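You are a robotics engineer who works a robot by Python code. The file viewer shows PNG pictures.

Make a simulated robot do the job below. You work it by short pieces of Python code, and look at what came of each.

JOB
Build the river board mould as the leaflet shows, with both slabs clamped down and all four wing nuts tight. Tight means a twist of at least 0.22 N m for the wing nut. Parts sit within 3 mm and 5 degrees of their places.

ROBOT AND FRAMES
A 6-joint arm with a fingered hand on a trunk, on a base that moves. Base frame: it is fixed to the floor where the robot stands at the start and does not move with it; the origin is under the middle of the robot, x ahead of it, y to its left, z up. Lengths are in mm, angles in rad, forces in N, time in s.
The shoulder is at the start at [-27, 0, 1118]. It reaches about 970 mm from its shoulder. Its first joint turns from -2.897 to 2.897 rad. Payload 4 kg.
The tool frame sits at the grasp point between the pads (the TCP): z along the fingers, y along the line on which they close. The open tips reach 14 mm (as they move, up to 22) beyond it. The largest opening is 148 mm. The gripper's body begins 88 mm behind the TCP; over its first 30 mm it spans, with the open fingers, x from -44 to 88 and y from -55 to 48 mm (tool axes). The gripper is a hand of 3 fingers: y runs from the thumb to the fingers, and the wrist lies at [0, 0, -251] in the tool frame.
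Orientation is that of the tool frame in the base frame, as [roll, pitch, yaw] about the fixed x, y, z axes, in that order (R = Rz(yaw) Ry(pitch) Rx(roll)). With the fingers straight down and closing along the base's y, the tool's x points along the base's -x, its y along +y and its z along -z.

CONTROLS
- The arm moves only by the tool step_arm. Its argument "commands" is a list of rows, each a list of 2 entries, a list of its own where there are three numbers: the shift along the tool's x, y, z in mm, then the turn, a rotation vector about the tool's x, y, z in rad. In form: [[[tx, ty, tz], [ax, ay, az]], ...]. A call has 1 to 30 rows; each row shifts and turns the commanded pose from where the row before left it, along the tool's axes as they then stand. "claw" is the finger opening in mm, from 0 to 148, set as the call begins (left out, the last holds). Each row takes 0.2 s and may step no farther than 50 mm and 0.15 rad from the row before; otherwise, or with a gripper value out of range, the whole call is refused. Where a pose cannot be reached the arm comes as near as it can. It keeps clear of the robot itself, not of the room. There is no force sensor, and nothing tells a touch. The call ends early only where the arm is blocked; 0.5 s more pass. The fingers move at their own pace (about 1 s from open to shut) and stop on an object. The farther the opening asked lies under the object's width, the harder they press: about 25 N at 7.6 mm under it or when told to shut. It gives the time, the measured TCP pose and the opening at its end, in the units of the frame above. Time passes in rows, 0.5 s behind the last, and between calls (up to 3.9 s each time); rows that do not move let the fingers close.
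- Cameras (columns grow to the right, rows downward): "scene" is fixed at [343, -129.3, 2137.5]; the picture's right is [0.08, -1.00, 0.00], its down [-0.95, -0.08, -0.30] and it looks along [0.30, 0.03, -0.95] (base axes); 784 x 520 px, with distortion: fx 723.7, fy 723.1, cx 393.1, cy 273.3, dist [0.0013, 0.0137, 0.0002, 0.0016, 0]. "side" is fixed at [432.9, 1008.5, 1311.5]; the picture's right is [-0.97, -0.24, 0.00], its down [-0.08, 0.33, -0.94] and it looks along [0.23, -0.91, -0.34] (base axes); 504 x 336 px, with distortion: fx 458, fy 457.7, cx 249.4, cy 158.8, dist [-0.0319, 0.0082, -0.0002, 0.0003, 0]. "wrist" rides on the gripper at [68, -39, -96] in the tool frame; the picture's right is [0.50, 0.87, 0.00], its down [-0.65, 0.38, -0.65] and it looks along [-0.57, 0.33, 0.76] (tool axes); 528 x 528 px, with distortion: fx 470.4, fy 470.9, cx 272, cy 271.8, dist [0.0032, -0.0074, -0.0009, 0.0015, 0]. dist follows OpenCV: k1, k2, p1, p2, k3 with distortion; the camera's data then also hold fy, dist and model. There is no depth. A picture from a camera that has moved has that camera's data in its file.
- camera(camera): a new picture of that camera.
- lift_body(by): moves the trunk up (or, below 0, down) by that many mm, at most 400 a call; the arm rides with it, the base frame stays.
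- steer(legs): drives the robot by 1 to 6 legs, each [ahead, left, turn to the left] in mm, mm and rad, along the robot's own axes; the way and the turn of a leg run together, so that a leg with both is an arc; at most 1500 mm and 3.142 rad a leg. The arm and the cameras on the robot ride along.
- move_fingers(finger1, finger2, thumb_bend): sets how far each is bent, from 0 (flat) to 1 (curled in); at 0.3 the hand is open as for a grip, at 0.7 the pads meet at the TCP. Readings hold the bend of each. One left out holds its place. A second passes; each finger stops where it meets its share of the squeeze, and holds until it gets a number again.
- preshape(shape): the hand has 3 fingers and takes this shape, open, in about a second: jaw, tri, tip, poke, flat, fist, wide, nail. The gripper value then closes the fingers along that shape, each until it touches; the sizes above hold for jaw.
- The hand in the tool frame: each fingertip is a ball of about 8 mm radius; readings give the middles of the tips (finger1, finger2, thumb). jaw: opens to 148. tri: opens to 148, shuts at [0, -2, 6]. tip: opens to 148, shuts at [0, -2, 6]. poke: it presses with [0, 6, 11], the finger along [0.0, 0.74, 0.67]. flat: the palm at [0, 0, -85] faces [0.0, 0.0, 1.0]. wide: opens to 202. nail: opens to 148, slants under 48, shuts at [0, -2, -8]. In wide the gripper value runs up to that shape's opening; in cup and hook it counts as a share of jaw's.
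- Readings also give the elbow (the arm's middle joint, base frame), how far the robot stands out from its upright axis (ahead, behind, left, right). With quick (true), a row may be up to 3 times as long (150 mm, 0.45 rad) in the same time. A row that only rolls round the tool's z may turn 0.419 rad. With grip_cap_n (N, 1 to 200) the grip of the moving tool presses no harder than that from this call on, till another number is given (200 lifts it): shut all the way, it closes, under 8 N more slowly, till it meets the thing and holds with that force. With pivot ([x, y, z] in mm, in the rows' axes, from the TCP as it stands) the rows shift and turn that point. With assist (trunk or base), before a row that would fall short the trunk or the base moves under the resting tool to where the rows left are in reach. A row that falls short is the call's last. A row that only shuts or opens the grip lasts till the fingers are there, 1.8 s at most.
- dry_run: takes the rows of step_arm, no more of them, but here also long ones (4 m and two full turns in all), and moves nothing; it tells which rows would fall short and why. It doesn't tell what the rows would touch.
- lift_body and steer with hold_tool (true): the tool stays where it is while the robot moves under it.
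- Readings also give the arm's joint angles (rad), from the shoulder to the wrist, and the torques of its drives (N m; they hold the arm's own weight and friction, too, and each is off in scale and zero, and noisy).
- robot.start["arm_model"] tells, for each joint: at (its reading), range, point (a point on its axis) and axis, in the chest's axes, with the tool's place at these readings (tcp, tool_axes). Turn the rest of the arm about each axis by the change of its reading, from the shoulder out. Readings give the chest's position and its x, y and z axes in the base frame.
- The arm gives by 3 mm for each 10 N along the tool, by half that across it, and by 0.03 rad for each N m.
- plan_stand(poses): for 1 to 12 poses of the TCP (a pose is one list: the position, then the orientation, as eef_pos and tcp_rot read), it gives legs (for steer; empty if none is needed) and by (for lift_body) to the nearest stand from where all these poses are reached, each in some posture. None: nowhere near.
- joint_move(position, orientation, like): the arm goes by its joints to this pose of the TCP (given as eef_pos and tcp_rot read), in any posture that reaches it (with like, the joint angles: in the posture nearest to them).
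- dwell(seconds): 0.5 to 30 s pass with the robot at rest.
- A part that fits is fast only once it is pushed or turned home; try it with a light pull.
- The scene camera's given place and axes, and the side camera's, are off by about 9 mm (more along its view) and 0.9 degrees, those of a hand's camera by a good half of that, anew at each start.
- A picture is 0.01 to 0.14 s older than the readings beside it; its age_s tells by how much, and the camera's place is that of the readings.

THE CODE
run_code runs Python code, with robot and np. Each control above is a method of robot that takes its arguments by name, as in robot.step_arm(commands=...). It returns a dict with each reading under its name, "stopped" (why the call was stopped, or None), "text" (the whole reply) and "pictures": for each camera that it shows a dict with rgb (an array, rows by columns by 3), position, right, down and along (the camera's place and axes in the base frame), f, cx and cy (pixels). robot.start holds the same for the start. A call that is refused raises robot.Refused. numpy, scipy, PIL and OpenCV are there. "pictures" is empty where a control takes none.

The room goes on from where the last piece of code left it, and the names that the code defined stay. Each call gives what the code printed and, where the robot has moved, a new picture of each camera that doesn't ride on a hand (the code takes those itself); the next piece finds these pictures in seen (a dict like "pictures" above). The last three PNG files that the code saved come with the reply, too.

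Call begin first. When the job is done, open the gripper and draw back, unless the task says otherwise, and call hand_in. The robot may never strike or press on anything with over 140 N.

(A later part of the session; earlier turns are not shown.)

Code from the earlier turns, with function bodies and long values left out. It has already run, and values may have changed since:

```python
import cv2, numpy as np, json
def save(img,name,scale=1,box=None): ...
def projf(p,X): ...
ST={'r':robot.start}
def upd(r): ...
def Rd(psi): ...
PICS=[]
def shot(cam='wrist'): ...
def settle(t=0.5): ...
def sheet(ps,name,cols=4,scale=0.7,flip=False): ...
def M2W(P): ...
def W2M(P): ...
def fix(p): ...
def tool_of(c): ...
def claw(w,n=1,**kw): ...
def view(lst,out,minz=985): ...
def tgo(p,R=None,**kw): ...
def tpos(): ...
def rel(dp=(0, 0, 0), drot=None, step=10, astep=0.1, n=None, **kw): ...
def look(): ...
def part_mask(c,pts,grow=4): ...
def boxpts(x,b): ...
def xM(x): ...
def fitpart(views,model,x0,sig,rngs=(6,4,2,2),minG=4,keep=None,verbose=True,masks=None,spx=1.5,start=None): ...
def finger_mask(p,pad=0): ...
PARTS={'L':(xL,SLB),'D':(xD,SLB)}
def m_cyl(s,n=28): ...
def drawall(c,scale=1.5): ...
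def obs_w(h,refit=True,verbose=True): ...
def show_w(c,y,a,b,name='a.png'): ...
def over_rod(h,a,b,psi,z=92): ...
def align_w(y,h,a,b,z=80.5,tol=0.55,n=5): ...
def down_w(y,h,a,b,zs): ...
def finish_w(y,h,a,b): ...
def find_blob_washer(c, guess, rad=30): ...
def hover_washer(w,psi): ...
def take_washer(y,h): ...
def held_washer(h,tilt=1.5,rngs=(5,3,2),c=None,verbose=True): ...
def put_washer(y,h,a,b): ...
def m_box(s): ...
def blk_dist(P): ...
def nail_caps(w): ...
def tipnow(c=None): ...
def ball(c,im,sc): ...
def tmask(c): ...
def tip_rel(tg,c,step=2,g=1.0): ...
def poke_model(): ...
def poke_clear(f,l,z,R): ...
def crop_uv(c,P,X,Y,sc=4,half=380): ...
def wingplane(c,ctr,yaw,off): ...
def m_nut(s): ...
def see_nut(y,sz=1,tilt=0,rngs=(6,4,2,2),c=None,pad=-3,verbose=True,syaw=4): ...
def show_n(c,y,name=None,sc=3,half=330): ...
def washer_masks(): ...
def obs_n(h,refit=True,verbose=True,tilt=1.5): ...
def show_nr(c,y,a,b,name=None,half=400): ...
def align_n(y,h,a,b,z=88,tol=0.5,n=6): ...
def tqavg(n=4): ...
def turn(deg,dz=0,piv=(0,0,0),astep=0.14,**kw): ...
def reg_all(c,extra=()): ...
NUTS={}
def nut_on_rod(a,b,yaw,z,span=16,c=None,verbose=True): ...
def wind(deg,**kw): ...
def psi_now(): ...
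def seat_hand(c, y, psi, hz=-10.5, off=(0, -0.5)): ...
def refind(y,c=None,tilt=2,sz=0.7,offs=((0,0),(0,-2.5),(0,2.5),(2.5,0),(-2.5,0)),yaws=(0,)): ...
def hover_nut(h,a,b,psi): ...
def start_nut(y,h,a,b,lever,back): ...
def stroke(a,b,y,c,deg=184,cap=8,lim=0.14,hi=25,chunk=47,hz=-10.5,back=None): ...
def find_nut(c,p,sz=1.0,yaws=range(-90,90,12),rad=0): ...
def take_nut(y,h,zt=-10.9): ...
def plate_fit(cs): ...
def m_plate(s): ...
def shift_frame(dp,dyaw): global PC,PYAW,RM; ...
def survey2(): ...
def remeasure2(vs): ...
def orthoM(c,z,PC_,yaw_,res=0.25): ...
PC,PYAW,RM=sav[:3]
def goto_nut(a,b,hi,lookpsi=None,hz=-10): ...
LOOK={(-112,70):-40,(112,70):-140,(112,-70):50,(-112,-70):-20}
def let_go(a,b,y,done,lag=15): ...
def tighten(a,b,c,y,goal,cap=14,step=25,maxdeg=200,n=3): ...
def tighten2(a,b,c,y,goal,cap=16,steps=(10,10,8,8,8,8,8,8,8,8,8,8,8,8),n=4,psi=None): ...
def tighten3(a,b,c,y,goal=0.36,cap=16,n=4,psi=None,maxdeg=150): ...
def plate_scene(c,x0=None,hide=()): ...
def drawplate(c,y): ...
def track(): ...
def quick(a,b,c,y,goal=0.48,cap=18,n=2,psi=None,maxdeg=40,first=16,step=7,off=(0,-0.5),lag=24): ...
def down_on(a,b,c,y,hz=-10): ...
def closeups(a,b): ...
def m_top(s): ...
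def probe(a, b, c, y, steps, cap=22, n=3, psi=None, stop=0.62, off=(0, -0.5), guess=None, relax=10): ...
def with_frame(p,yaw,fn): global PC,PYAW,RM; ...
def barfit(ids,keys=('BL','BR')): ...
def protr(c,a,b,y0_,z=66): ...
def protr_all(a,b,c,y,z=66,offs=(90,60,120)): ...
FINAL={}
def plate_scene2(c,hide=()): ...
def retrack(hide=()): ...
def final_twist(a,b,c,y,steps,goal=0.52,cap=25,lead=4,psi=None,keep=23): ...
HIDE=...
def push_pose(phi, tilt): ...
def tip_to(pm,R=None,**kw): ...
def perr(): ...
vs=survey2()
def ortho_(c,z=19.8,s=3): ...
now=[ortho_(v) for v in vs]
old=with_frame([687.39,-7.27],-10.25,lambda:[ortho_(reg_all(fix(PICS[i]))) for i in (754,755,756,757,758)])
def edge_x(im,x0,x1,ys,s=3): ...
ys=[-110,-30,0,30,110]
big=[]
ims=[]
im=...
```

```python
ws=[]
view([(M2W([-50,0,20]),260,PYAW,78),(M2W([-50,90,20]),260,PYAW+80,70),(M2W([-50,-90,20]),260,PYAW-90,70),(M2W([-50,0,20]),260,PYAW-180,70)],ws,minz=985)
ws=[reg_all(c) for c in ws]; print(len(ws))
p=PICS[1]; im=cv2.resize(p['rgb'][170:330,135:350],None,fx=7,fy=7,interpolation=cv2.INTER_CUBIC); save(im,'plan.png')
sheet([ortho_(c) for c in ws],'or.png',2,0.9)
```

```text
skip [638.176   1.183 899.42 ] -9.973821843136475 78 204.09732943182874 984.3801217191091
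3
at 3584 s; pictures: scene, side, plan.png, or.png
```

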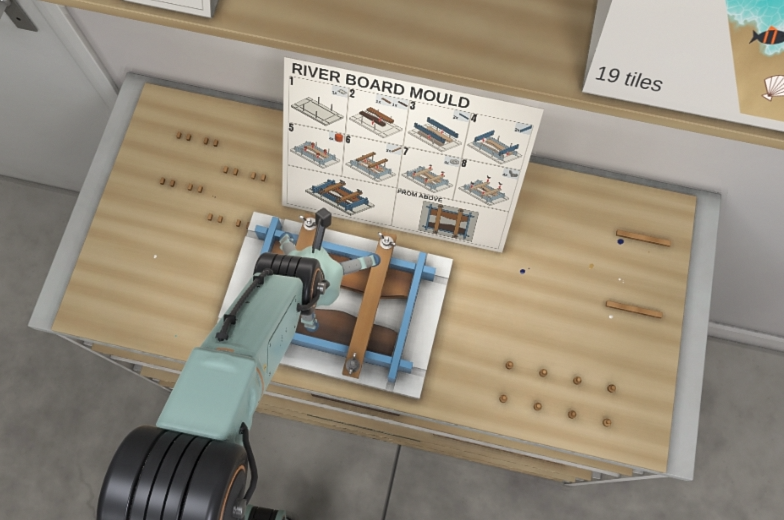

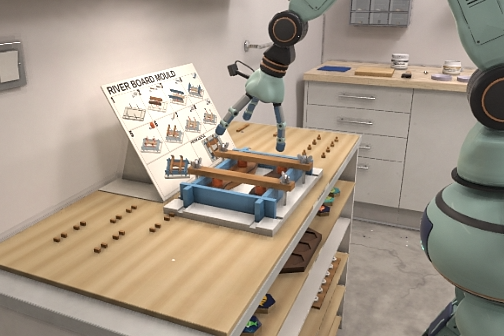

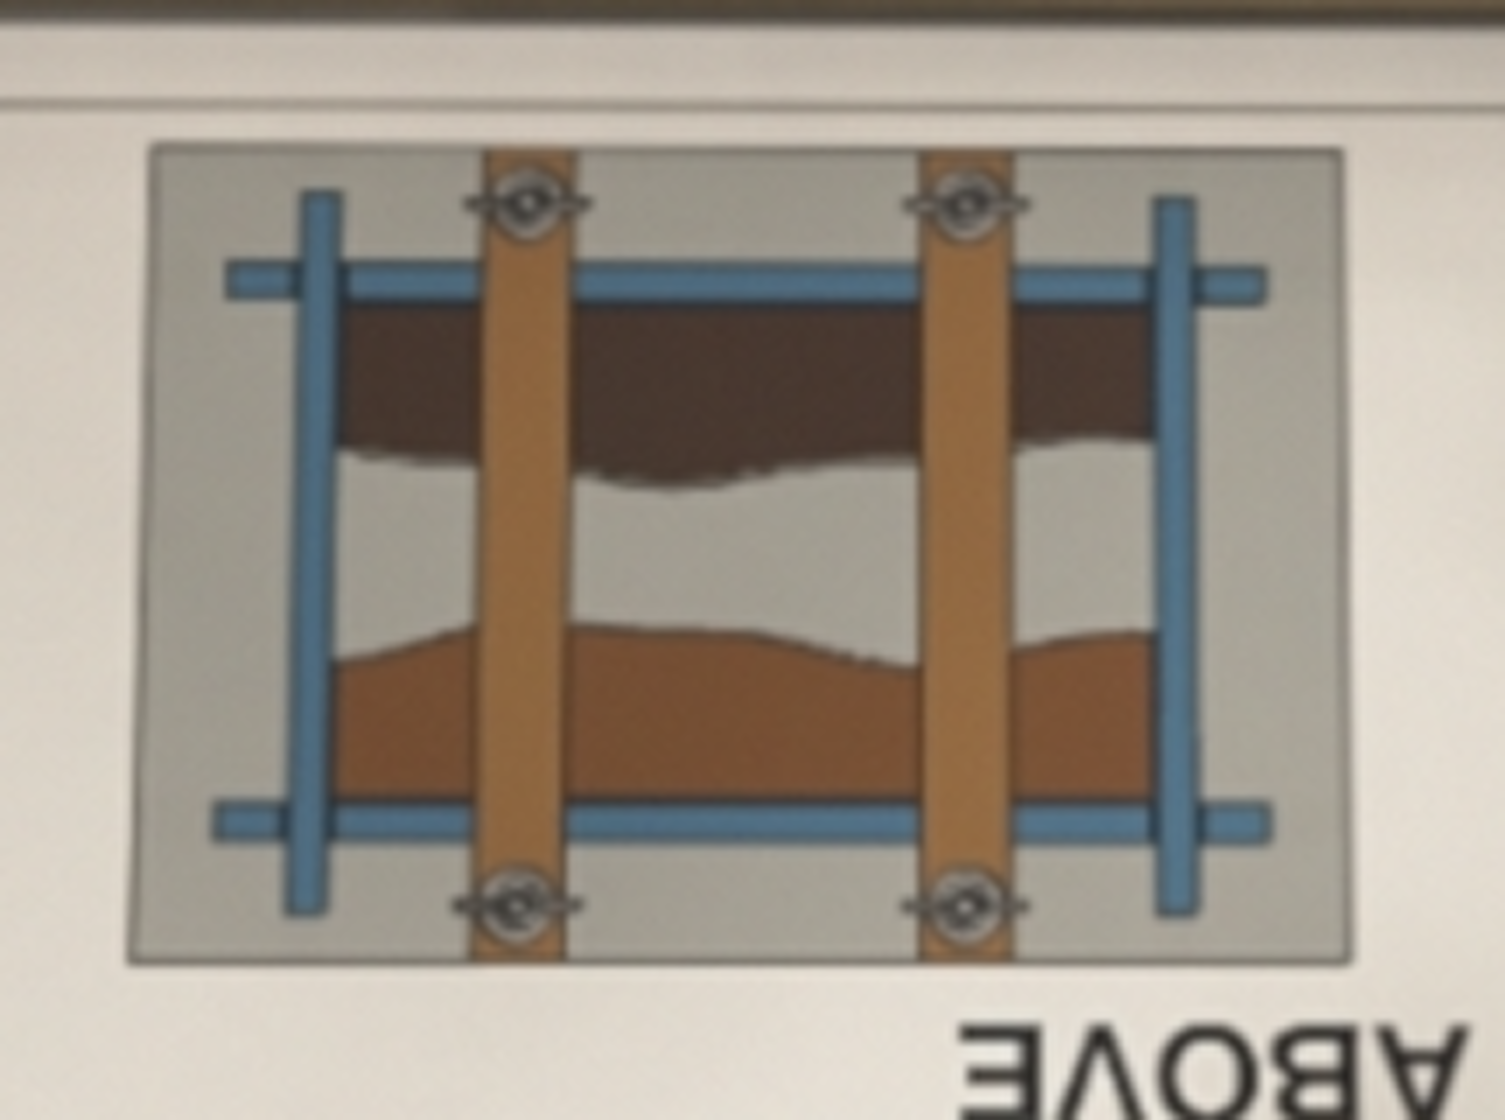

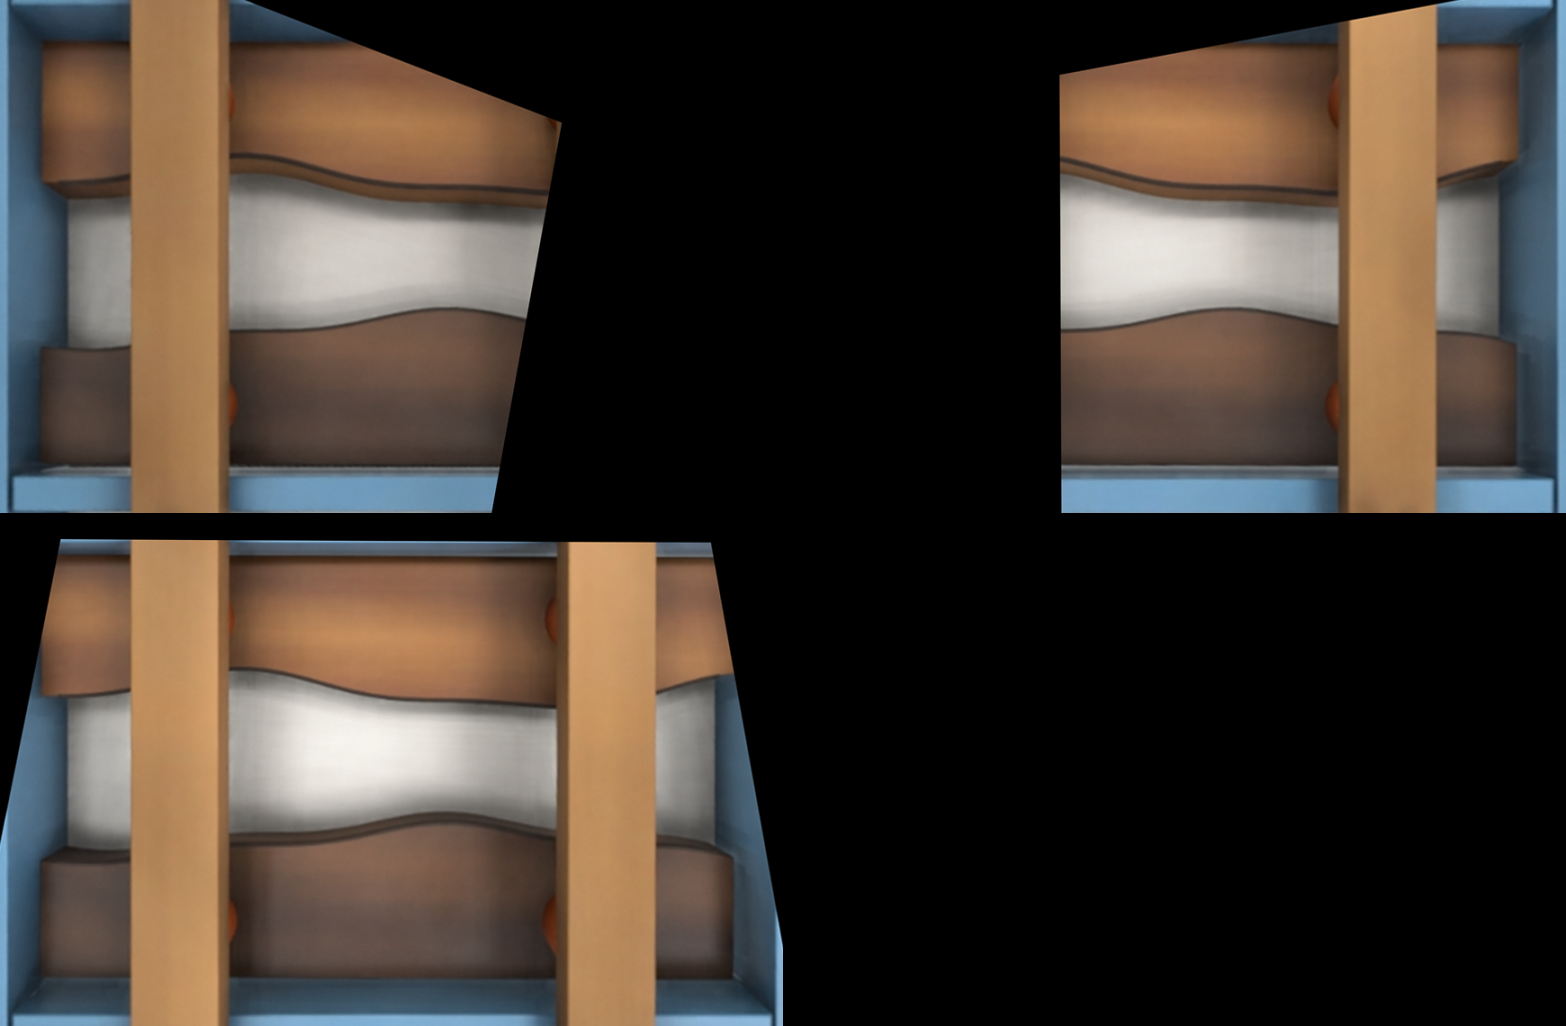

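```python
from scipy.ndimage import map_coordinates, gaussian_filter1d
g=PICS[1]['rgb'].astype(float).mean(2)
src=np.float32([[-130,-190],[-130,190],[130,190],[130,-190]]); dst=np.float32([[153,146],[1341,151],[1351,962],[131,962]]); dst=(dst-3)/7+np.float32([135,170])
H=cv2.getPerspectiveTransform(src,np.float32(dst))
def sampD(x,y):
    uv=cv2.perspectiveTransform(np.float32(np.c_[np.ravel(x),np.ravel(y)])[None],H)[0]; return map_coordinates(g,[uv[:,1],uv[:,0]],order=3).reshape(np.shape(x))
def prof(samp,xs,y0,y1):
    X,Y=np.meshgrid(xs,np.linspace(y0,y1,21),indexing='ij'); return samp(X,Y).mean(1)
def dmin(xs,v): i=np.argmin(v); return xs[i]
for nm_,xc,yr in (('front wall outer',-92,(-45,45)),('front wall inner (stub)',-80,(146,160)),('front wall inner (stub)',-80,(-160,-146)),('front wall+slab',-80,(-45,45)),('back wall+slab',80,(-45,45)),('back inner stub',80,(146,160)),('back inner stub',80,(-160,-146)),('back wall outer',92,(-45,45)),('plate front',-130,(-45,45)),('plate back',130,(-45,45))):
    xs=np.arange(xc-4,xc+4,0.05); print(nm_,round(dmin(xs,prof(sampD,xs,*yr)),2))
def half(samp,x0,x1,y,w=4):
    xs=np.arange(x0,x1,0.05); v=prof(samp,xs,y-w,y+w); d=np.abs(gaussian_filter1d(v,6,order=1)); return xs[np.argmax(d)]
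def sampR(c,z):
    gg=c['rgb'].astype(float).mean(2)
    def f(x,y):
        uv=projf(c,M2W(np.c_[np.ravel(x),np.ravel(y),np.full(np.size(x),z)])); return map_coordinates(gg,[uv[:,1],uv[:,0]],order=3).reshape(np.shape(x))
    return f
ys=[-115,-100,-40,-20,0,20,40,100,115]
dD=np.array([half(sampD,-45,-10,y_) for y_ in ys]); dL=np.array([half(sampD,12,50,y_) for y_ in ys])
rD=np.array([half(sampR(ws[1] if y_<0 else ws[0],19),-45,-10,y_) for y_ in ys]); rL=np.array([half(sampR(ws[2],19),12,50,y_) for y_ in ys])
print('dark  plan',dD.round(1),'\n      real',rD.round(1),'diff',(rD-dD).round(1)); print('light plan',dL.round(1),'\n      real',rL.round(1),'diff',(rL-dL).round(1))
for c_,yy_ in ((ws[0],(10,45)),(ws[0],(95,120)),(ws[1],(-45,-10)),(ws[1],(-120,-95))):
    xs=np.arange(-80,-74,0.05); v=prof(sampR(c_,19.8),xs,*yy_); print('dark outer edge',yy_,round(xs[np.argmin(gaussian_filter1d(v,4,order=1))],2))
for c_,sg in ((ws[0],1),(ws[1],-1),(ws[2],1),(ws[2],-1)):
    cc=c_['rgb'].astype(float); ch=cc[...,0]-cc[...,2]; ysx=np.arange(122,136,0.05)*sg
    for nm_,xr in (('dark',(-70,-40)),('light',(45,70))):
        X,Y=np.meshgrid(np.linspace(*xr,21),ysx); uv=projf(c_,M2W(np.c_[X.ravel(),Y.ravel(),np.full(X.size,19.8)])); v=map_coordinates(ch,[uv[:,1],uv[:,0]],order=3).reshape(X.shape).mean(1)
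        print(nm_,'end',round(ysx[np.argmin(gaussian_filter1d(v,6,order=1))],2),end='; ')
    print()
```

```text
front wall outer -90.7
front wall inner (stub) -80.8
front wall inner (stub) -82.15
front wall+slab -78.0
back wall+slab 79.2
back inner stub 81.8
back inner stub 81.9
back wall outer 90.5
plate front -129.0
plate back 129.55
dark  plan [-28.4 -26.1 -20.  -19.6 -21.8 -26.2 -26.5 -34.  -35.5] 
      real [-28.5 -27.2 -20.6 -18.6 -20.9 -24.9 -26.6 -33.  -33.6] diff [-0.  -1.1 -0.6  0.9  0.9  1.2 -0.1  1.   1.9]
light plan [32.3 27.9 23.5 24.9 25.4 29.5 34.3 27.4 25.4] 
      real [34.3 28.4 24.  25.  25.8 29.2 34.6 28.2 28.2] diff [ 2.   0.5  0.5  0.1  0.4 -0.3  0.4  0.8  2.8]
dark outer edge (10, 45) -77.85
dark outer edge (95, 120) -77.8
dark outer edge (-45, -10) -77.35
dark outer edge (-120, -95) -77.7
dark end 130.25; light end 129.65; 
dark end -126.5; light end -127.25; 
dark end 130.4; light end 129.1; 
dark end -126.45; light end -124.25;
at 3584 s; pictures: none, as the robot has not moved
```

```python
def slabpos(vv):
    out={}
    for nm_,xr in (('dark',(-65,-40)),('light',(45,70))):
        E=[]
        for sg in (1,-1):
            c_=vv[0]; cc=c_['rgb'].astype(float); ch=cc[...,0]-cc[...,2]; ysx=np.arange(122,136,0.05)*sg
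            X,Y=np.meshgrid(np.linspace(*xr,21),ysx); uv=projf(c_,M2W(np.c_[X.ravel(),Y.ravel(),np.full(X.size,19.8)])); v=map_coordinates(ch,[uv[:,1],uv[:,0]],order=3).reshape(X.shape).mean(1)
            E.append(ysx[np.argmin(gaussian_filter1d(v,6,order=1))])
        xo=[]
        for c_ in (vv[1],vv[4]):
            cc=c_['rgb'].astype(float); ch=cc[...,0]-cc[...,2]; sg=-1 if nm_=='dark' else 1; xs=np.arange(73,84,0.05)*sg
            X,Y=np.meshgrid(xs,np.linspace(-25,25,21),indexing='ij'); uv=projf(c_,M2W(np.c_[X.ravel(),Y.ravel(),np.full(X.size,19.8)])); v=map_coordinates(ch,[uv[:,1],uv[:,0]],order=3).reshape(X.shape).mean(1)
            xo.append(xs[np.argmin(gaussian_filter1d(v,6,order=1))])
        out[nm_]='x %.2f %.2f  y %.2f (len %.1f)'%(*xo,np.mean(E),E[0]-E[1])
    print(out)
for p_,yw,ids in (([687.39,-7.27],-10.25,range(754,759)),([680.1,-4.63],-11.61,range(883,888)),([678.98,-3.51],-11.43,range(968,973))):
    with_frame(p_,yw,lambda:slabpos([reg_all(fix(PICS[i])) for i in ids]))
slabpos(vs)
```

```text
{'dark': 'x -78.25 -78.10  y 0.90 (len 256.8)', 'light': 'x 78.85 78.95  y -0.32 (len 256.8)'}
{'dark': 'x -77.50 -77.45  y 1.15 (len 256.7)', 'light': 'x 79.00 79.15  y 0.20 (len 256.9)'}
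{'dark': 'x -77.75 -77.55  y 1.57 (len 256.7)', 'light': 'x 79.10 79.20  y 0.70 (len 256.8)'}
{'dark': 'x -77.30 -77.15  y 1.85 (len 256.8)', 'light': 'x 79.30 79.35  y 1.15 (len 256.9)'}
at 3584 s; pictures: none, as the robot has not moved
```

```python
tgo(np.r_[M2W([-60,30,0])[:2],1030],Rd(psi_now()),step=25)
wind(psi_now()+40); 
for (a,b),(hold,ry) in FINAL.items(): NUTS[(a,b)][:3]=M2W([a,b,66]); NUTS[(a,b)][3]=ry+PYAW
SEAT={k:v[1] for k,v in FINAL.items()}
for a,b in [(-112,70),(-112,-70)]:
    c,y=goto_nut(a,b,60,LOOK[(a,b)],hz=-9.7)
    c,y,t=probe(a,b,c,y,[-30,-40,-40],cap=14,stop=0.8,n=2,relax=3)
    wind(psi_now()-LOOK[(a,b)]); retrack(HIDE[(a,b)]); y=NUTS[(a,b)]; c,y,h=nut_on_rod(a,b,y[3],66.4,span=8)
    c,y=down_on(a,b,c,y,hz=-9.7)
    c,y,t=probe(a,b,c,y,[-55,-55],cap=12,stop=0.8,n=2,relax=2)
    wind(psi_now()-LOOK[(a,b)]); retrack(HIDE[(a,b)])
print({k:round(v[3]-PYAW-SEAT[k],1) for k,v in NUTS.items()})
```

```text
nut (-112, 70) M [-112.04   69.98   66.42] yaw -1497.5 in hand [-0.8 -0.7 12.3] fit 0.36 90 reg 272 psi -40.1 J7 -0.787
nut (-112, 70) M [-112.09   69.9    66.38] yaw -1497.8 in hand [ 0.4 -0.7 -9.1] fit 0.35 91 reg 286 psi -40.1 J7 -0.787
psi0 -58
[(-30, -0.192), (-70, -0.302), (-110, -0.102)]
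nut (-112, 70) M [-112.11   69.66   66.83] yaw -1415.4 in hand [ 0.2 -1.9  1.2] fit 0.42 88 reg 276 psi -51.4 J7 -0.599
  nut turned -82 of -110 reg [ 0.1  0.9 -0.6]
plate [-1.33 -0.62  0.34] step [-0.18 -0.85] 0.18 (np.float64(0.10846983514420959), 305)
nut (-112, 70) M [-112.07   69.9    66.68] yaw -1415.3 in hand [ 0.4 -1.9  1.4] fit 0.44 83 reg 278 psi -39.7 J7 -0.799
nut (-112, 70) M [-112.09   69.9    66.75] yaw -1415.5 in hand [-0.3 -0.4 -9.7] fit 0.42 83 reg 300 psi -40.0 J7 -0.799
psi0 -155
[(-55, -0.102), (-110, -0.042)]
nut (-112, 70) M [-111.9    70.05   66.77] yaw -1314.5 in hand [0.3 0.1 2. ] fit 0.38 82 reg 96 psi 34.4 J7 -2.103
  nut turned -101 of -110 reg [ 0.2  0.1 -0.5]
plate [-1.37 -0.57  0.34] step [-0.04  0.05] -0.0 (np.float64(0.11083762417122496), 305)
nut (-112, -70) M [-111.98  -70.16   66.34] yaw -1448.5 in hand [ 1.4 -1.7 13.2] fit 0.45 89 reg 329 psi -20.2 J7 -1.566
nut (-112, -70) M [-112.05  -70.1    66.21] yaw -1448.7 in hand [-0.2 -0.8 -9.8] fit 0.41 82 reg 192 psi -20.2 J7 -1.573
psi0 -189
[(-30, -0.107), (-70, -0.092), (-110, -0.117)]
nut (-112, -70) M [-111.83  -70.22   66.1 ] yaw -1353.2 in hand [0.3 0.9 1.6] fit 0.37 84 reg 238 psi -3.4 J7 -1.866
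  nut turned -96 of -110 reg [-0.2  0.4 -0.5]
plate [-1.3  -0.53  0.35] step [0.06 0.04] 0.01 (np.float64(0.07280319243510633), 282)
nut (-112, -70) M [-112.01  -70.11   66.46] yaw -1353.0 in hand [0.5 0.7 1.4] fit 0.37 88 reg 277 psi -19.7 J7 -1.585
nut (-112, -70) M [-112.04  -70.07   66.36] yaw -1353.2 in hand [-0.2 -0.  -9.6] fit 0.29 88 reg 204 psi -19.7 J7 -1.587
psi0 -93
[(-55, -0.062), (-110, -0.037)]
nut (-112, -70) M [-111.95  -69.92   66.86] yaw -1252.3 in hand [-0.8 -0.1  2.2] fit 0.37 85 reg 283 psi -83.1 J7 -0.466
  nut turned -101 of -110 reg [-0.1 -0.4 -0.4]
plate [-1.35 -0.57  0.36] step [-0.04 -0.03] 0.0 (np.float64(0.07410629680383704), 282)
{(-112, 70): np.float64(183.1), (112, 70): np.float64(0.0), (112, -70): np.float64(0.0), (-112, -70): np.float64(196.1)}
at 3670 s; pictures: scene, side
```

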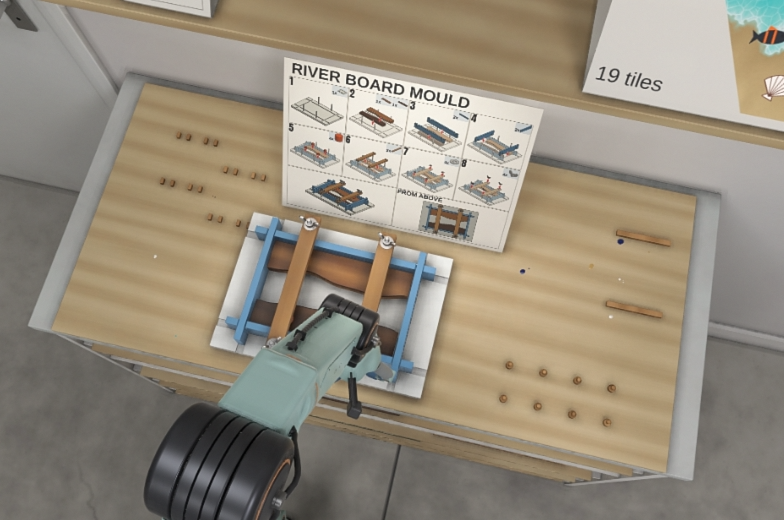

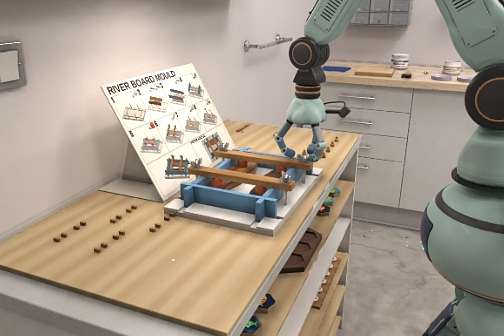

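```python
rel((0,0,24),step=8); tgo(np.r_[tpos()[:2],1010],step=20)
tgo(np.r_[M2W([-47,0,0])[:2],1010],Rd(PYAW-30),step=30)
upd(robot.preshape(shape='jaw')); claw(0,3,grip_cap_n=15); F=np.array(ST['r']['fingertips']); print(F)
zt=F[:,2].max()+8
tgo(M2W([-47,0,20+zt+25]),step=15); tgo(M2W([-47,0,20+zt+8]),step=5)
c=reg_all(look()); pt,Rt=tool_of(c); print('tcp by camera',W2M(pt).round(1),'arm',W2M(tpos()).round(1),'gap',W2M(pt)[2]-zt-20,ST['reg'])
sd=shot('side'); save(np.hstack([c['rgb'],cv2.resize(sd['rgb'][90:222,190:322],None,fx=4,fy=4,interpolation=cv2.INTER_CUBIC)]),'w.png')
```

```text
[[  6.9   1.9   7.7]
 [ -7.4   2.9   7.5]
 [  0.4 -52.1   6.1]]
tcp by camera [-46.6   0.2  44.3] arm [-48.   -0.   44.4] gap 8.58396184895496 (array([ 0.444,  0.101, -0.098]), np.int64(76), np.float64(0.23769517416883412))
at 3683 s; pictures: scene, side, w.png
```

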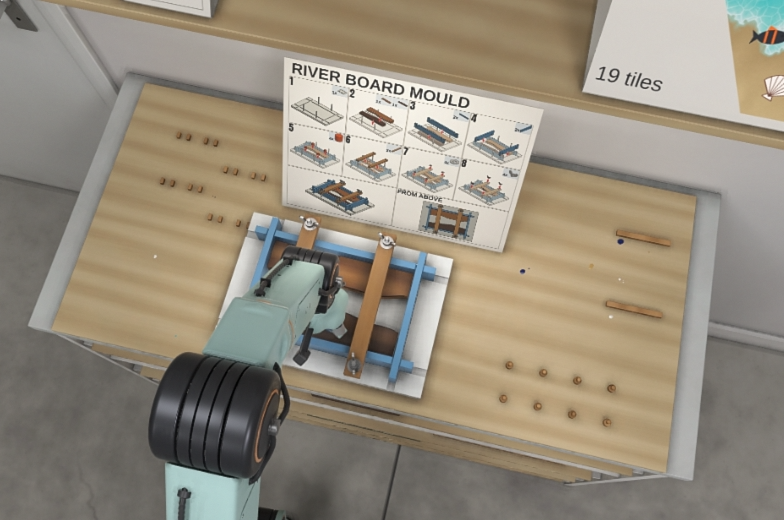

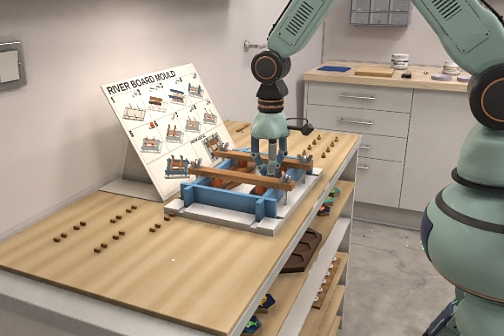

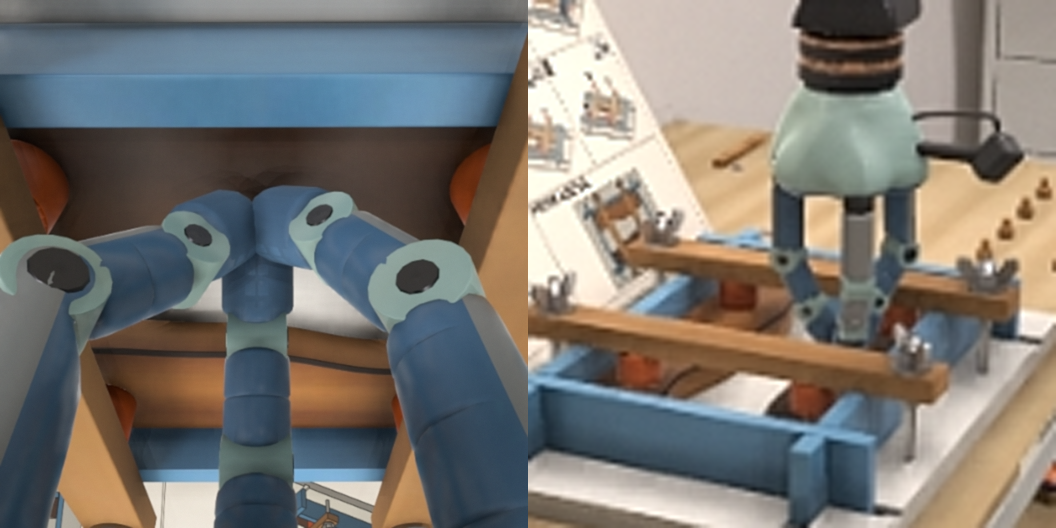

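```python
F=np.array(ST['r']['fingertips']); print(F); zt=F[:,2].max()+8
def pucks(c):
    occ=np.any([part_mask(c,boxpts(*PARTS[k]),2) for k in ('BL','BR','W2')],0); out=[]
    for k in('PFL','PFR'):
        y_=fitpart([c],m_cyl,PARTS[k][0],[2,2,0,0,0,0,0,0],rngs=(6,4,2),verbose=False,keep=lambda P,Pw,c:P[:,2]<-5,masks=[finger_mask(c)|occ]); out.append((xM(y_)[:2].round(2).tolist(),ST['fit'][1]))
    return out
print('before',pucks(c)); c0=c; T0=tqavg(2)
pt,_=tool_of(c); gap=W2M(pt)[2]-zt-20
rel((0,0,-(gap-1.5)),step=2); 
for i in range(6):
    rel((0,0,-1),step=1); settle(); dT=np.array(ST['r']['joint torques'])-T0; print(W2M(tpos()).round(1),dT.round(1),np.array(ST['r']['fingertips'])[:,2])
    if dT[3]>1.2 and dT[1]>1.2: break
c=reg_all(look()); print('pressed',pucks(c),W2M(tool_of(c)[0]).round(1)); save(c['rgb'],'w.png')
```

```text
[[ 6.3  2.   7.3]
 [-4.9  2.3  6.1]
 [ 0.1 -6.4  5.5]]
before [([-54.28, 70.81], 6), ([-54.84, -68.79], 7)]
[-49.   -0.5  35.3] [ 0.3 -0.8  0.1 -0.2  0.1 -0.1  0.1] [7.3 6.4 5.5]
[-48.5   0.1  34.2] [ 0.1  0.1  0.  -0.   0.1 -0.1  0. ] [7.3 6.4 5.5]
[-48.2   0.2  34.1] [-0.2  1.2  0.2  0.3  0.  -0.1  0. ] [7.3 6.4 5.5]
[-48.2   0.2  34. ] [ 0.2  1.6 -0.4  0.7  0.  -0.1  0. ] [7.3 6.4 5.5]
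[-48.3   0.3  33.9] [ 0.1  3.4  0.2  1.2  0.  -0.1  0. ] [6.2 6.4 5.5]
pressed [([-54.55, 71.33], 3), ([-54.74, -68.67], 7)] [-47.4   0.6  34.1]
at 3691 s; pictures: scene, side, w.png
```

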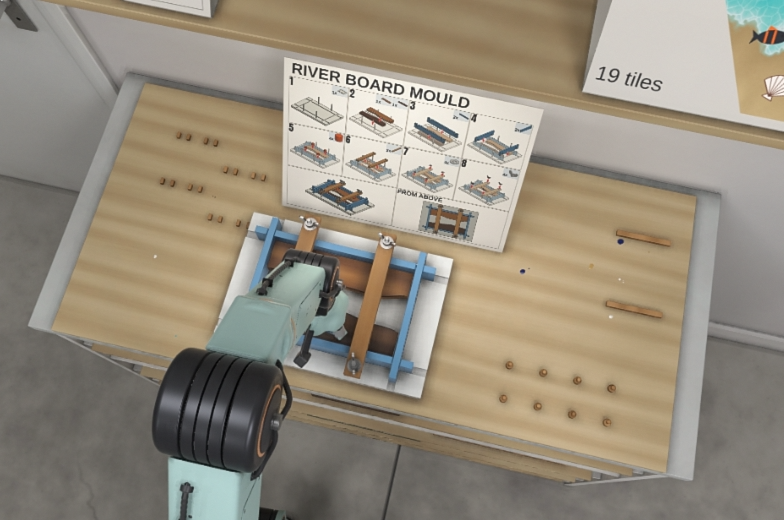

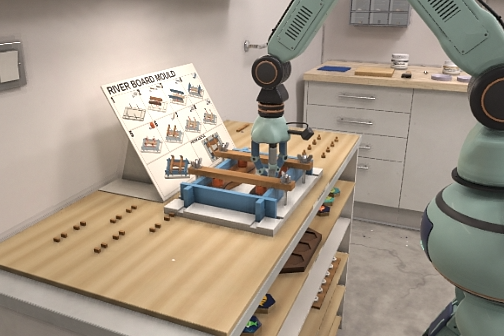

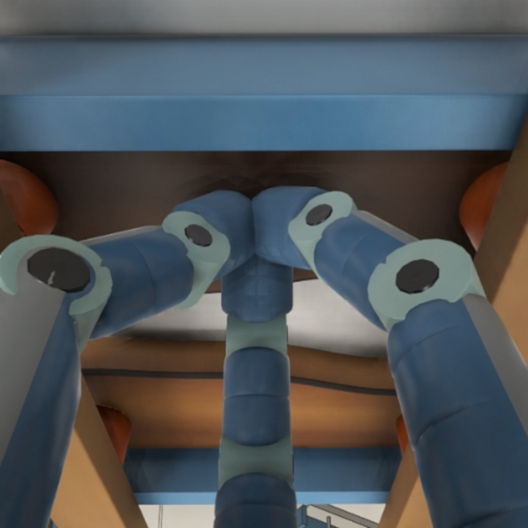

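```python
def slabxy(c):
    xs=[half(sampR(c,19),-36,-12,y_,2.5) for y_ in (-27,-20,20,27)]
    cc=c['rgb'].astype(float); ch=cc[...,0]-0.5*cc[...,1]-0.5*cc[...,2]; E=[]
    for sg in (1,-1):
        ysx=np.arange(51,63,0.05)*sg; X,Y=np.meshgrid(np.linspace(-59,-54,11),ysx); uv=projf(c,M2W(np.c_[X.ravel(),Y.ravel(),np.full(X.size,20.)])); v=map_coordinates(ch,[uv[:,1],uv[:,0]],order=3).reshape(X.shape).mean(1)
        E.append(ysx[np.argmax(gaussian_filter1d(v,6,order=1))])
    return np.r_[xs,E]
s0=slabxy(c); print('start',slabxy(c0).round(2),s0.round(2)); p0=W2M(tool_of(c)[0]); a0=W2M(tpos()); cA=c
def drag(dx,dy):
    global c
    rel(RM@[dx,dy,0],step=0.8); settle(1.0); c=reg_all(look()); s=slabxy(c)-s0
    print('arm',(W2M(tpos())-a0).round(2),'cam',(W2M(tool_of(c)[0])-p0).round(2),'slab',s.round(2),(np.array(ST['r']['joint torques'])-T0).round(1),ST['r']['fingertips'])
drag(-1.0,-1.1); drag(-0.6,-0.7)
save(np.hstack([cA['rgb'],c['rgb']]),'w.png')
```

```text
start [-34.8  -29.7  -19.05 -12.55  58.45 -56.2 ] [-13.8  -18.   -24.25 -19.    58.75 -56.05]
arm [-0.21 -0.54  0.  ] cam [-0.12 -0.63 -0.11] slab [ 0.15  0.   -0.05  1.15 -0.2  -0.05] [ 1.8  3.2 -0.   1.1 -0.4  0.1  0. ] [[5.5, 2.2, 7.2], [-4.8, 3.2, 6.4], [0.1, -6.4, 5.5]]
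arm [-1.07 -0.29  0.6 ] cam [-0.22 -0.97 -0.11] slab [-0.2   0.    0.    1.4  -0.15 -0.05] [ 1.3  3.8 -0.2  1.6 -0.4  0.1 -0.1] [[4.3, 2.6, 7.0], [-4.8, 3.2, 6.4], [0.1, -6.4, 5.5]]
at 3695 s; pictures: scene, side, w.png
```

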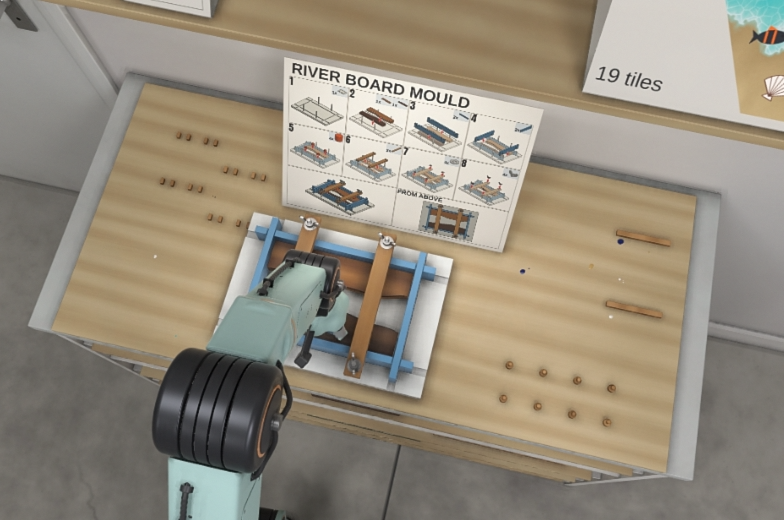

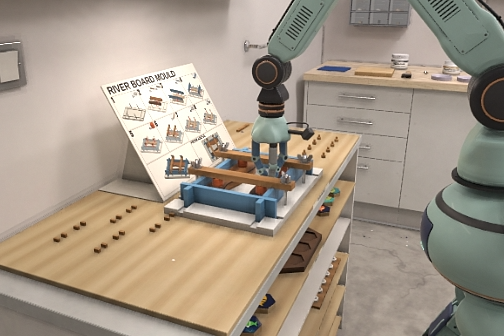

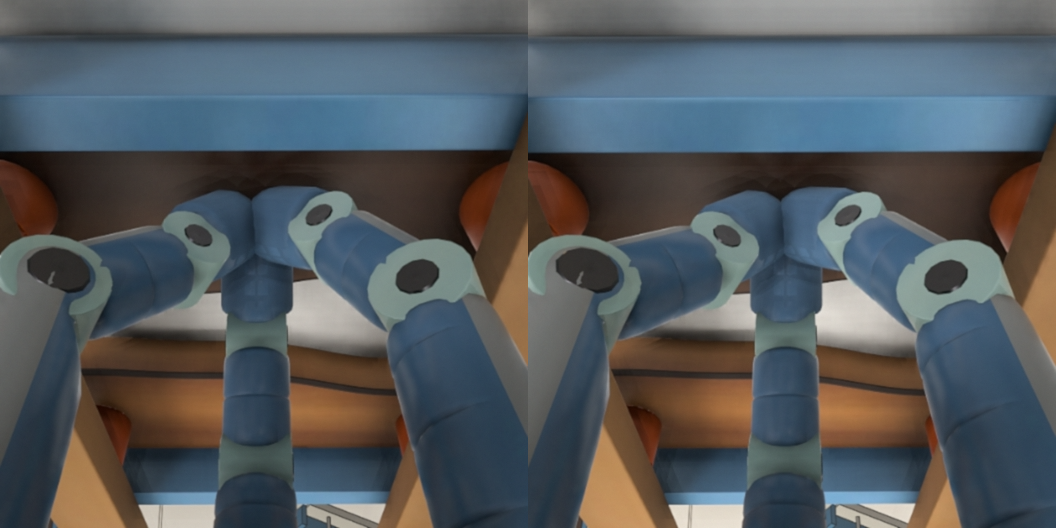

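```python
for i in range(5):
    drag(-0.5,-0.5); s=slabxy(c)-s0
    if s[[1,2]].mean()<-0.7 or s[4:].mean()<-0.8: break
save(np.hstack([cA['rgb'],c['rgb']]),'w.png')
```

```text
arm [-0.92 -2.29  1.3 ] cam [-0.99 -1.63  0.21] slab [-1.5  -0.1   0.1   1.3   0.15 -0.05] [ 1.5  3.8 -0.1  2.3 -0.2  0.3  0. ] [[4.3, 2.6, 7.0], [-4.8, 3.2, 6.4], [0.1, -6.4, 5.5]]
arm [-0.98 -1.99  0.5 ] cam [-1.34 -2.34 -0.  ] slab [-2.05 -0.1   0.2   1.05  0.1   0.1 ] [ 1.2  3.5  0.4  2.  -0.3  0.4 -0. ] [[4.3, 2.6, 7.0], [-5.2, 3.5, 6.9], [0.1, -6.4, 5.5]]
arm [-0.98 -1.99  0.4 ] cam [-1.34 -2.32 -0.01] slab [-2.25 -0.15  0.2   0.95  0.15  0.15] [ 0.7  3.9 -0.2  2.  -0.3  0.3 -0.1] [[4.3, 2.6, 7.0], [-4.6, 3.1, 5.4], [0.1, -6.4, 5.5]]
arm [-0.9 -3.   1. ] cam [-1.77 -3.26 -0.02] slab [-2.8  -0.1   0.25  2.6  -0.05  0.  ] [ 0.8  3.7  0.2  1.7 -0.3  0.4  0. ] [[4.3, 2.6, 7.0], [-4.6, 3.2, 7.2], [0.1, -6.4, 5.5]]
arm [-0.76 -5.    1.  ] cam [-2.37 -4.17  0.1 ] slab [-3.45 -0.05  0.45  2.1   0.   -0.15] [ 1.   3.5  0.1  1.9 -0.3  0.3 -0.1] [[4.3, 2.6, 7.0], [-4.9, 2.3, 6.1], [0.1, -6.4, 5.5]]
at 3705 s; pictures: scene, side, w.png
```

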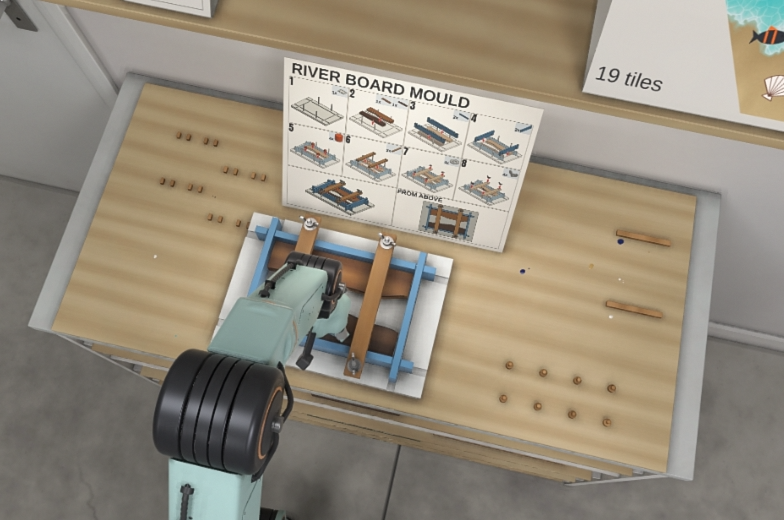

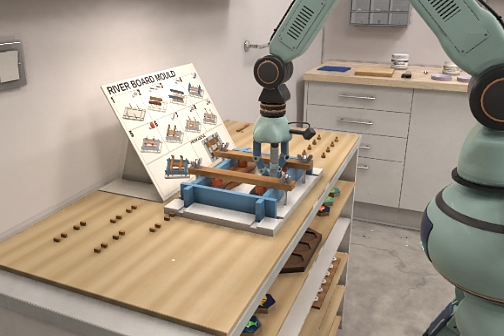

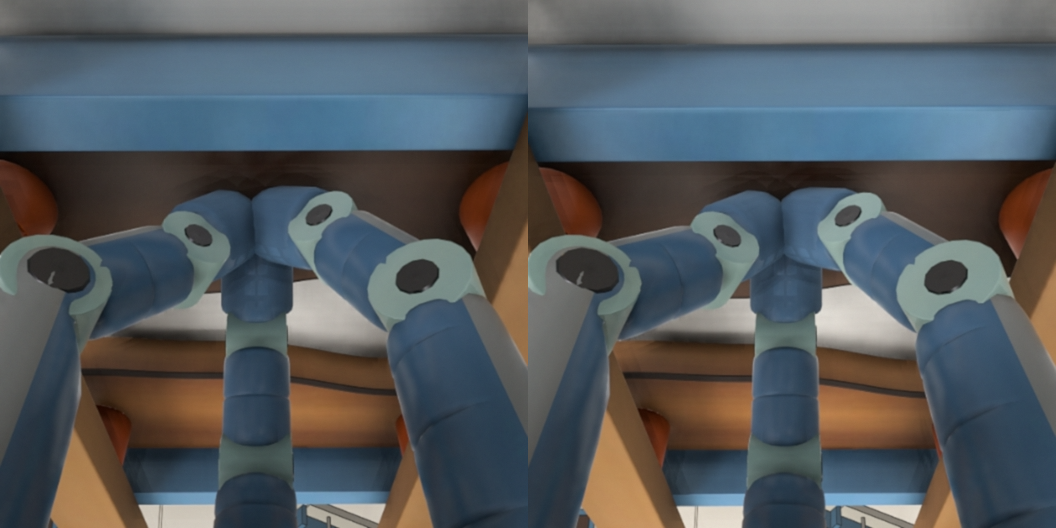

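```python
rel((0,0,12),step=3); tgo(M2W([-47,0,90]),step=15); tgo(M2W([2,5,90]),Rd(PYAW),step=15)
F=np.array(ST['r']['fingertips']); print(F); zt=F[:,2].max()+8
tgo(M2W([2,5,zt+24]),step=10)
c=reg_all(look()); pt,_=tool_of(c); print('cam',W2M(pt).round(1),'arm',W2M(tpos()).round(1),ST['reg']); T0=tqavg(2)
rel(RM@(np.array([2,5,zt+15])-W2M(pt)),step=3); rel((0,0,-8),step=2)
c=reg_all(look()); pt,_=tool_of(c); print('cam',W2M(pt).round(1),(np.array(ST['r']['joint torques'])-T0).round(1),ST['r']['fingertips'])
im=drawall(c,2); save(im,'w.png')
```

```text
[[ 6.3  1.9  6.6]
 [-5.   3.3  6.7]
 [ 0.1 -6.4  5.5]]
cam [ 1.5  4.  38.9] arm [ 0.6  5.2 39.3] (array([ 0.197, -0.769, -0.348]), np.int64(33), np.float64(0.27485439192973826))
cam [ 1.3  4.4 21.6] [ 0.4 -0.1  0.3 -0.3 -0.   0.  -0. ] [[6.3, 1.9, 6.6], [-5.0, 3.3, 6.7], [0.1, -6.4, 5.5]]
at 3714 s; pictures: scene, side, w.png
```

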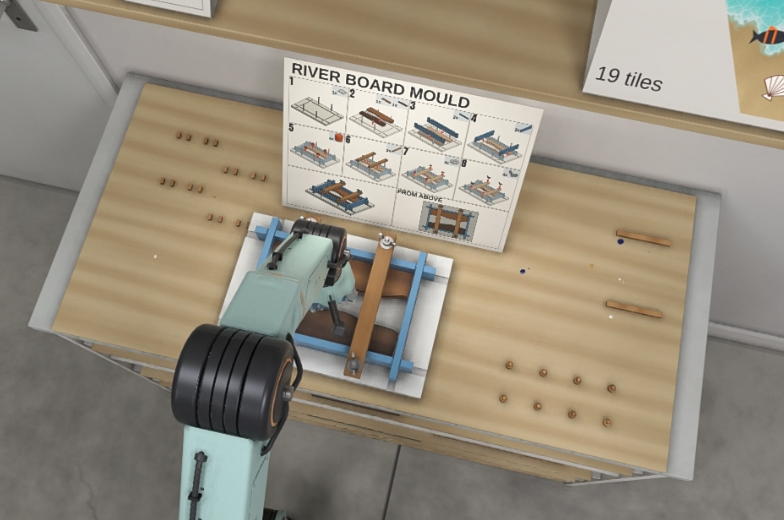

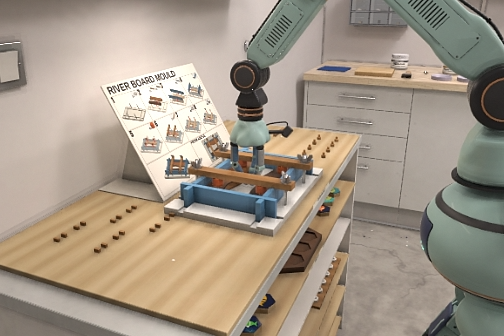

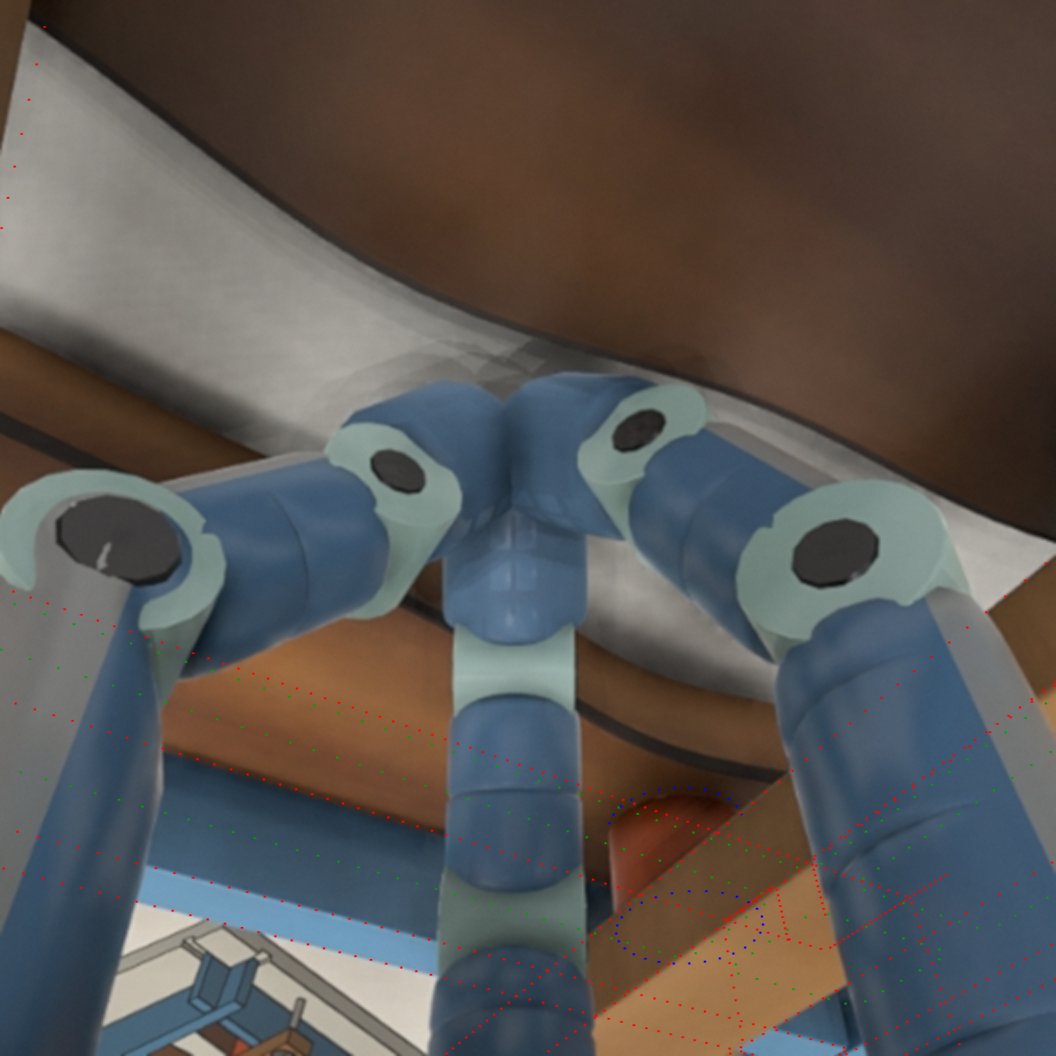

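```python
def linemin(samp,x0,x1,y,w=2.5):
    xs=np.arange(x0,x1,0.05); v=gaussian_filter1d(prof(samp,xs,y-w,y+w),8); return xs[np.argmin(v)]
def river(c):
    S=sampR(c,19); d=[half(S,-30,-13,y_,2) for y_ in (-40,-32,-24,-16)]+[half(S,-31,-20,y_,2) for y_ in (26,32,38)]
    l=[linemin(S,20,31,y_) for y_ in (-36,-30)]+[linemin(S,30,40,y_) for y_ in (38,44)]
    return np.array(d),np.array(l)
rel(RM@[0,3.5,0],step=2); settle(); c=reg_all(look()); d0,l0=river(c); print(d0.round(2),l0.round(2)); T0=tqavg(2); cA=c
for i in range(14):
    rel(RM@[-0.6,-0.6,0],step=1); settle(0.6); c=reg_all(look()); d,l=river(c); mv=np.median(d-d0)-np.median(l-l0)
    print(W2M(tool_of(c)[0]).round(1),'dark',(d-d0).round(1),'light',(l-l0).round(1),'moved %.2f'%mv,(np.array(ST['r']['joint torques'])-T0)[:6].round(1),ST['r']['fingertips'][2])
    if mv<-0.95 or abs(ST['r']['joint torques'][5]-T0[5])>1.5: break
rel(RM@[4,1,0],step=2); settle(); c=reg_all(look()); d,l=river(c); print('after: moved %.2f'%(np.median(d-d0)-np.median(l-l0)),(d-d0).round(1),(l-l0).round(1))
save(np.hstack([cA['rgb'],c['rgb']]),'w.png')
```

```text
[-20.7  -19.35 -18.7  -18.8  -25.9  -26.4  -26.65] [21.9  30.95 30.   36.45]
[ 1.9  8.6 20.6] dark [0.  0.  0.1 0.1 0.  0.  0.1] light [-0.1  0.   0.   0. ] moved 0.00 [-0.2  0.1  0.4 -0.2  0.   0. ] [0.1, -6.4, 5.5]
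[ 0.5  6.4 20.9] dark [-0.3 -0.4 -0.4 -0.5 -0.6 -0.6 -0.5] light [-1.9  0.   1.  -0.2] moved -0.33 [-0.6 -0.5  0.4 -0.3  0.   0. ] [0.1, -6.4, 5.5]
[ 0.4  6.6 20.5] dark [0.3 0.3 0.3 0.2 0.2 0.2 0.3] light [9.1 0.  0.5 0.3] moved -0.10 [ 0.2 -0.2  0.2 -0.3  0.  -0.1] [0.1, -6.4, 5.5]
[-0.2  5.5 20.4] dark [0.2 0.2 0.2 0.1 0.2 0.2 0.3] light [9.1 0.  2.1 0.2] moved -1.00 [-0.  -0.5  0.1 -0.   0.  -0.1] [0.1, -6.4, 5.5]
after: moved -0.15 [-0.1 -0.1 -0.1 -0.2 -0.3 -0.2 -0.2] [-0.1 -6.3  4.7 -0. ]
at 3725 s; pictures: scene, side, w.png
```

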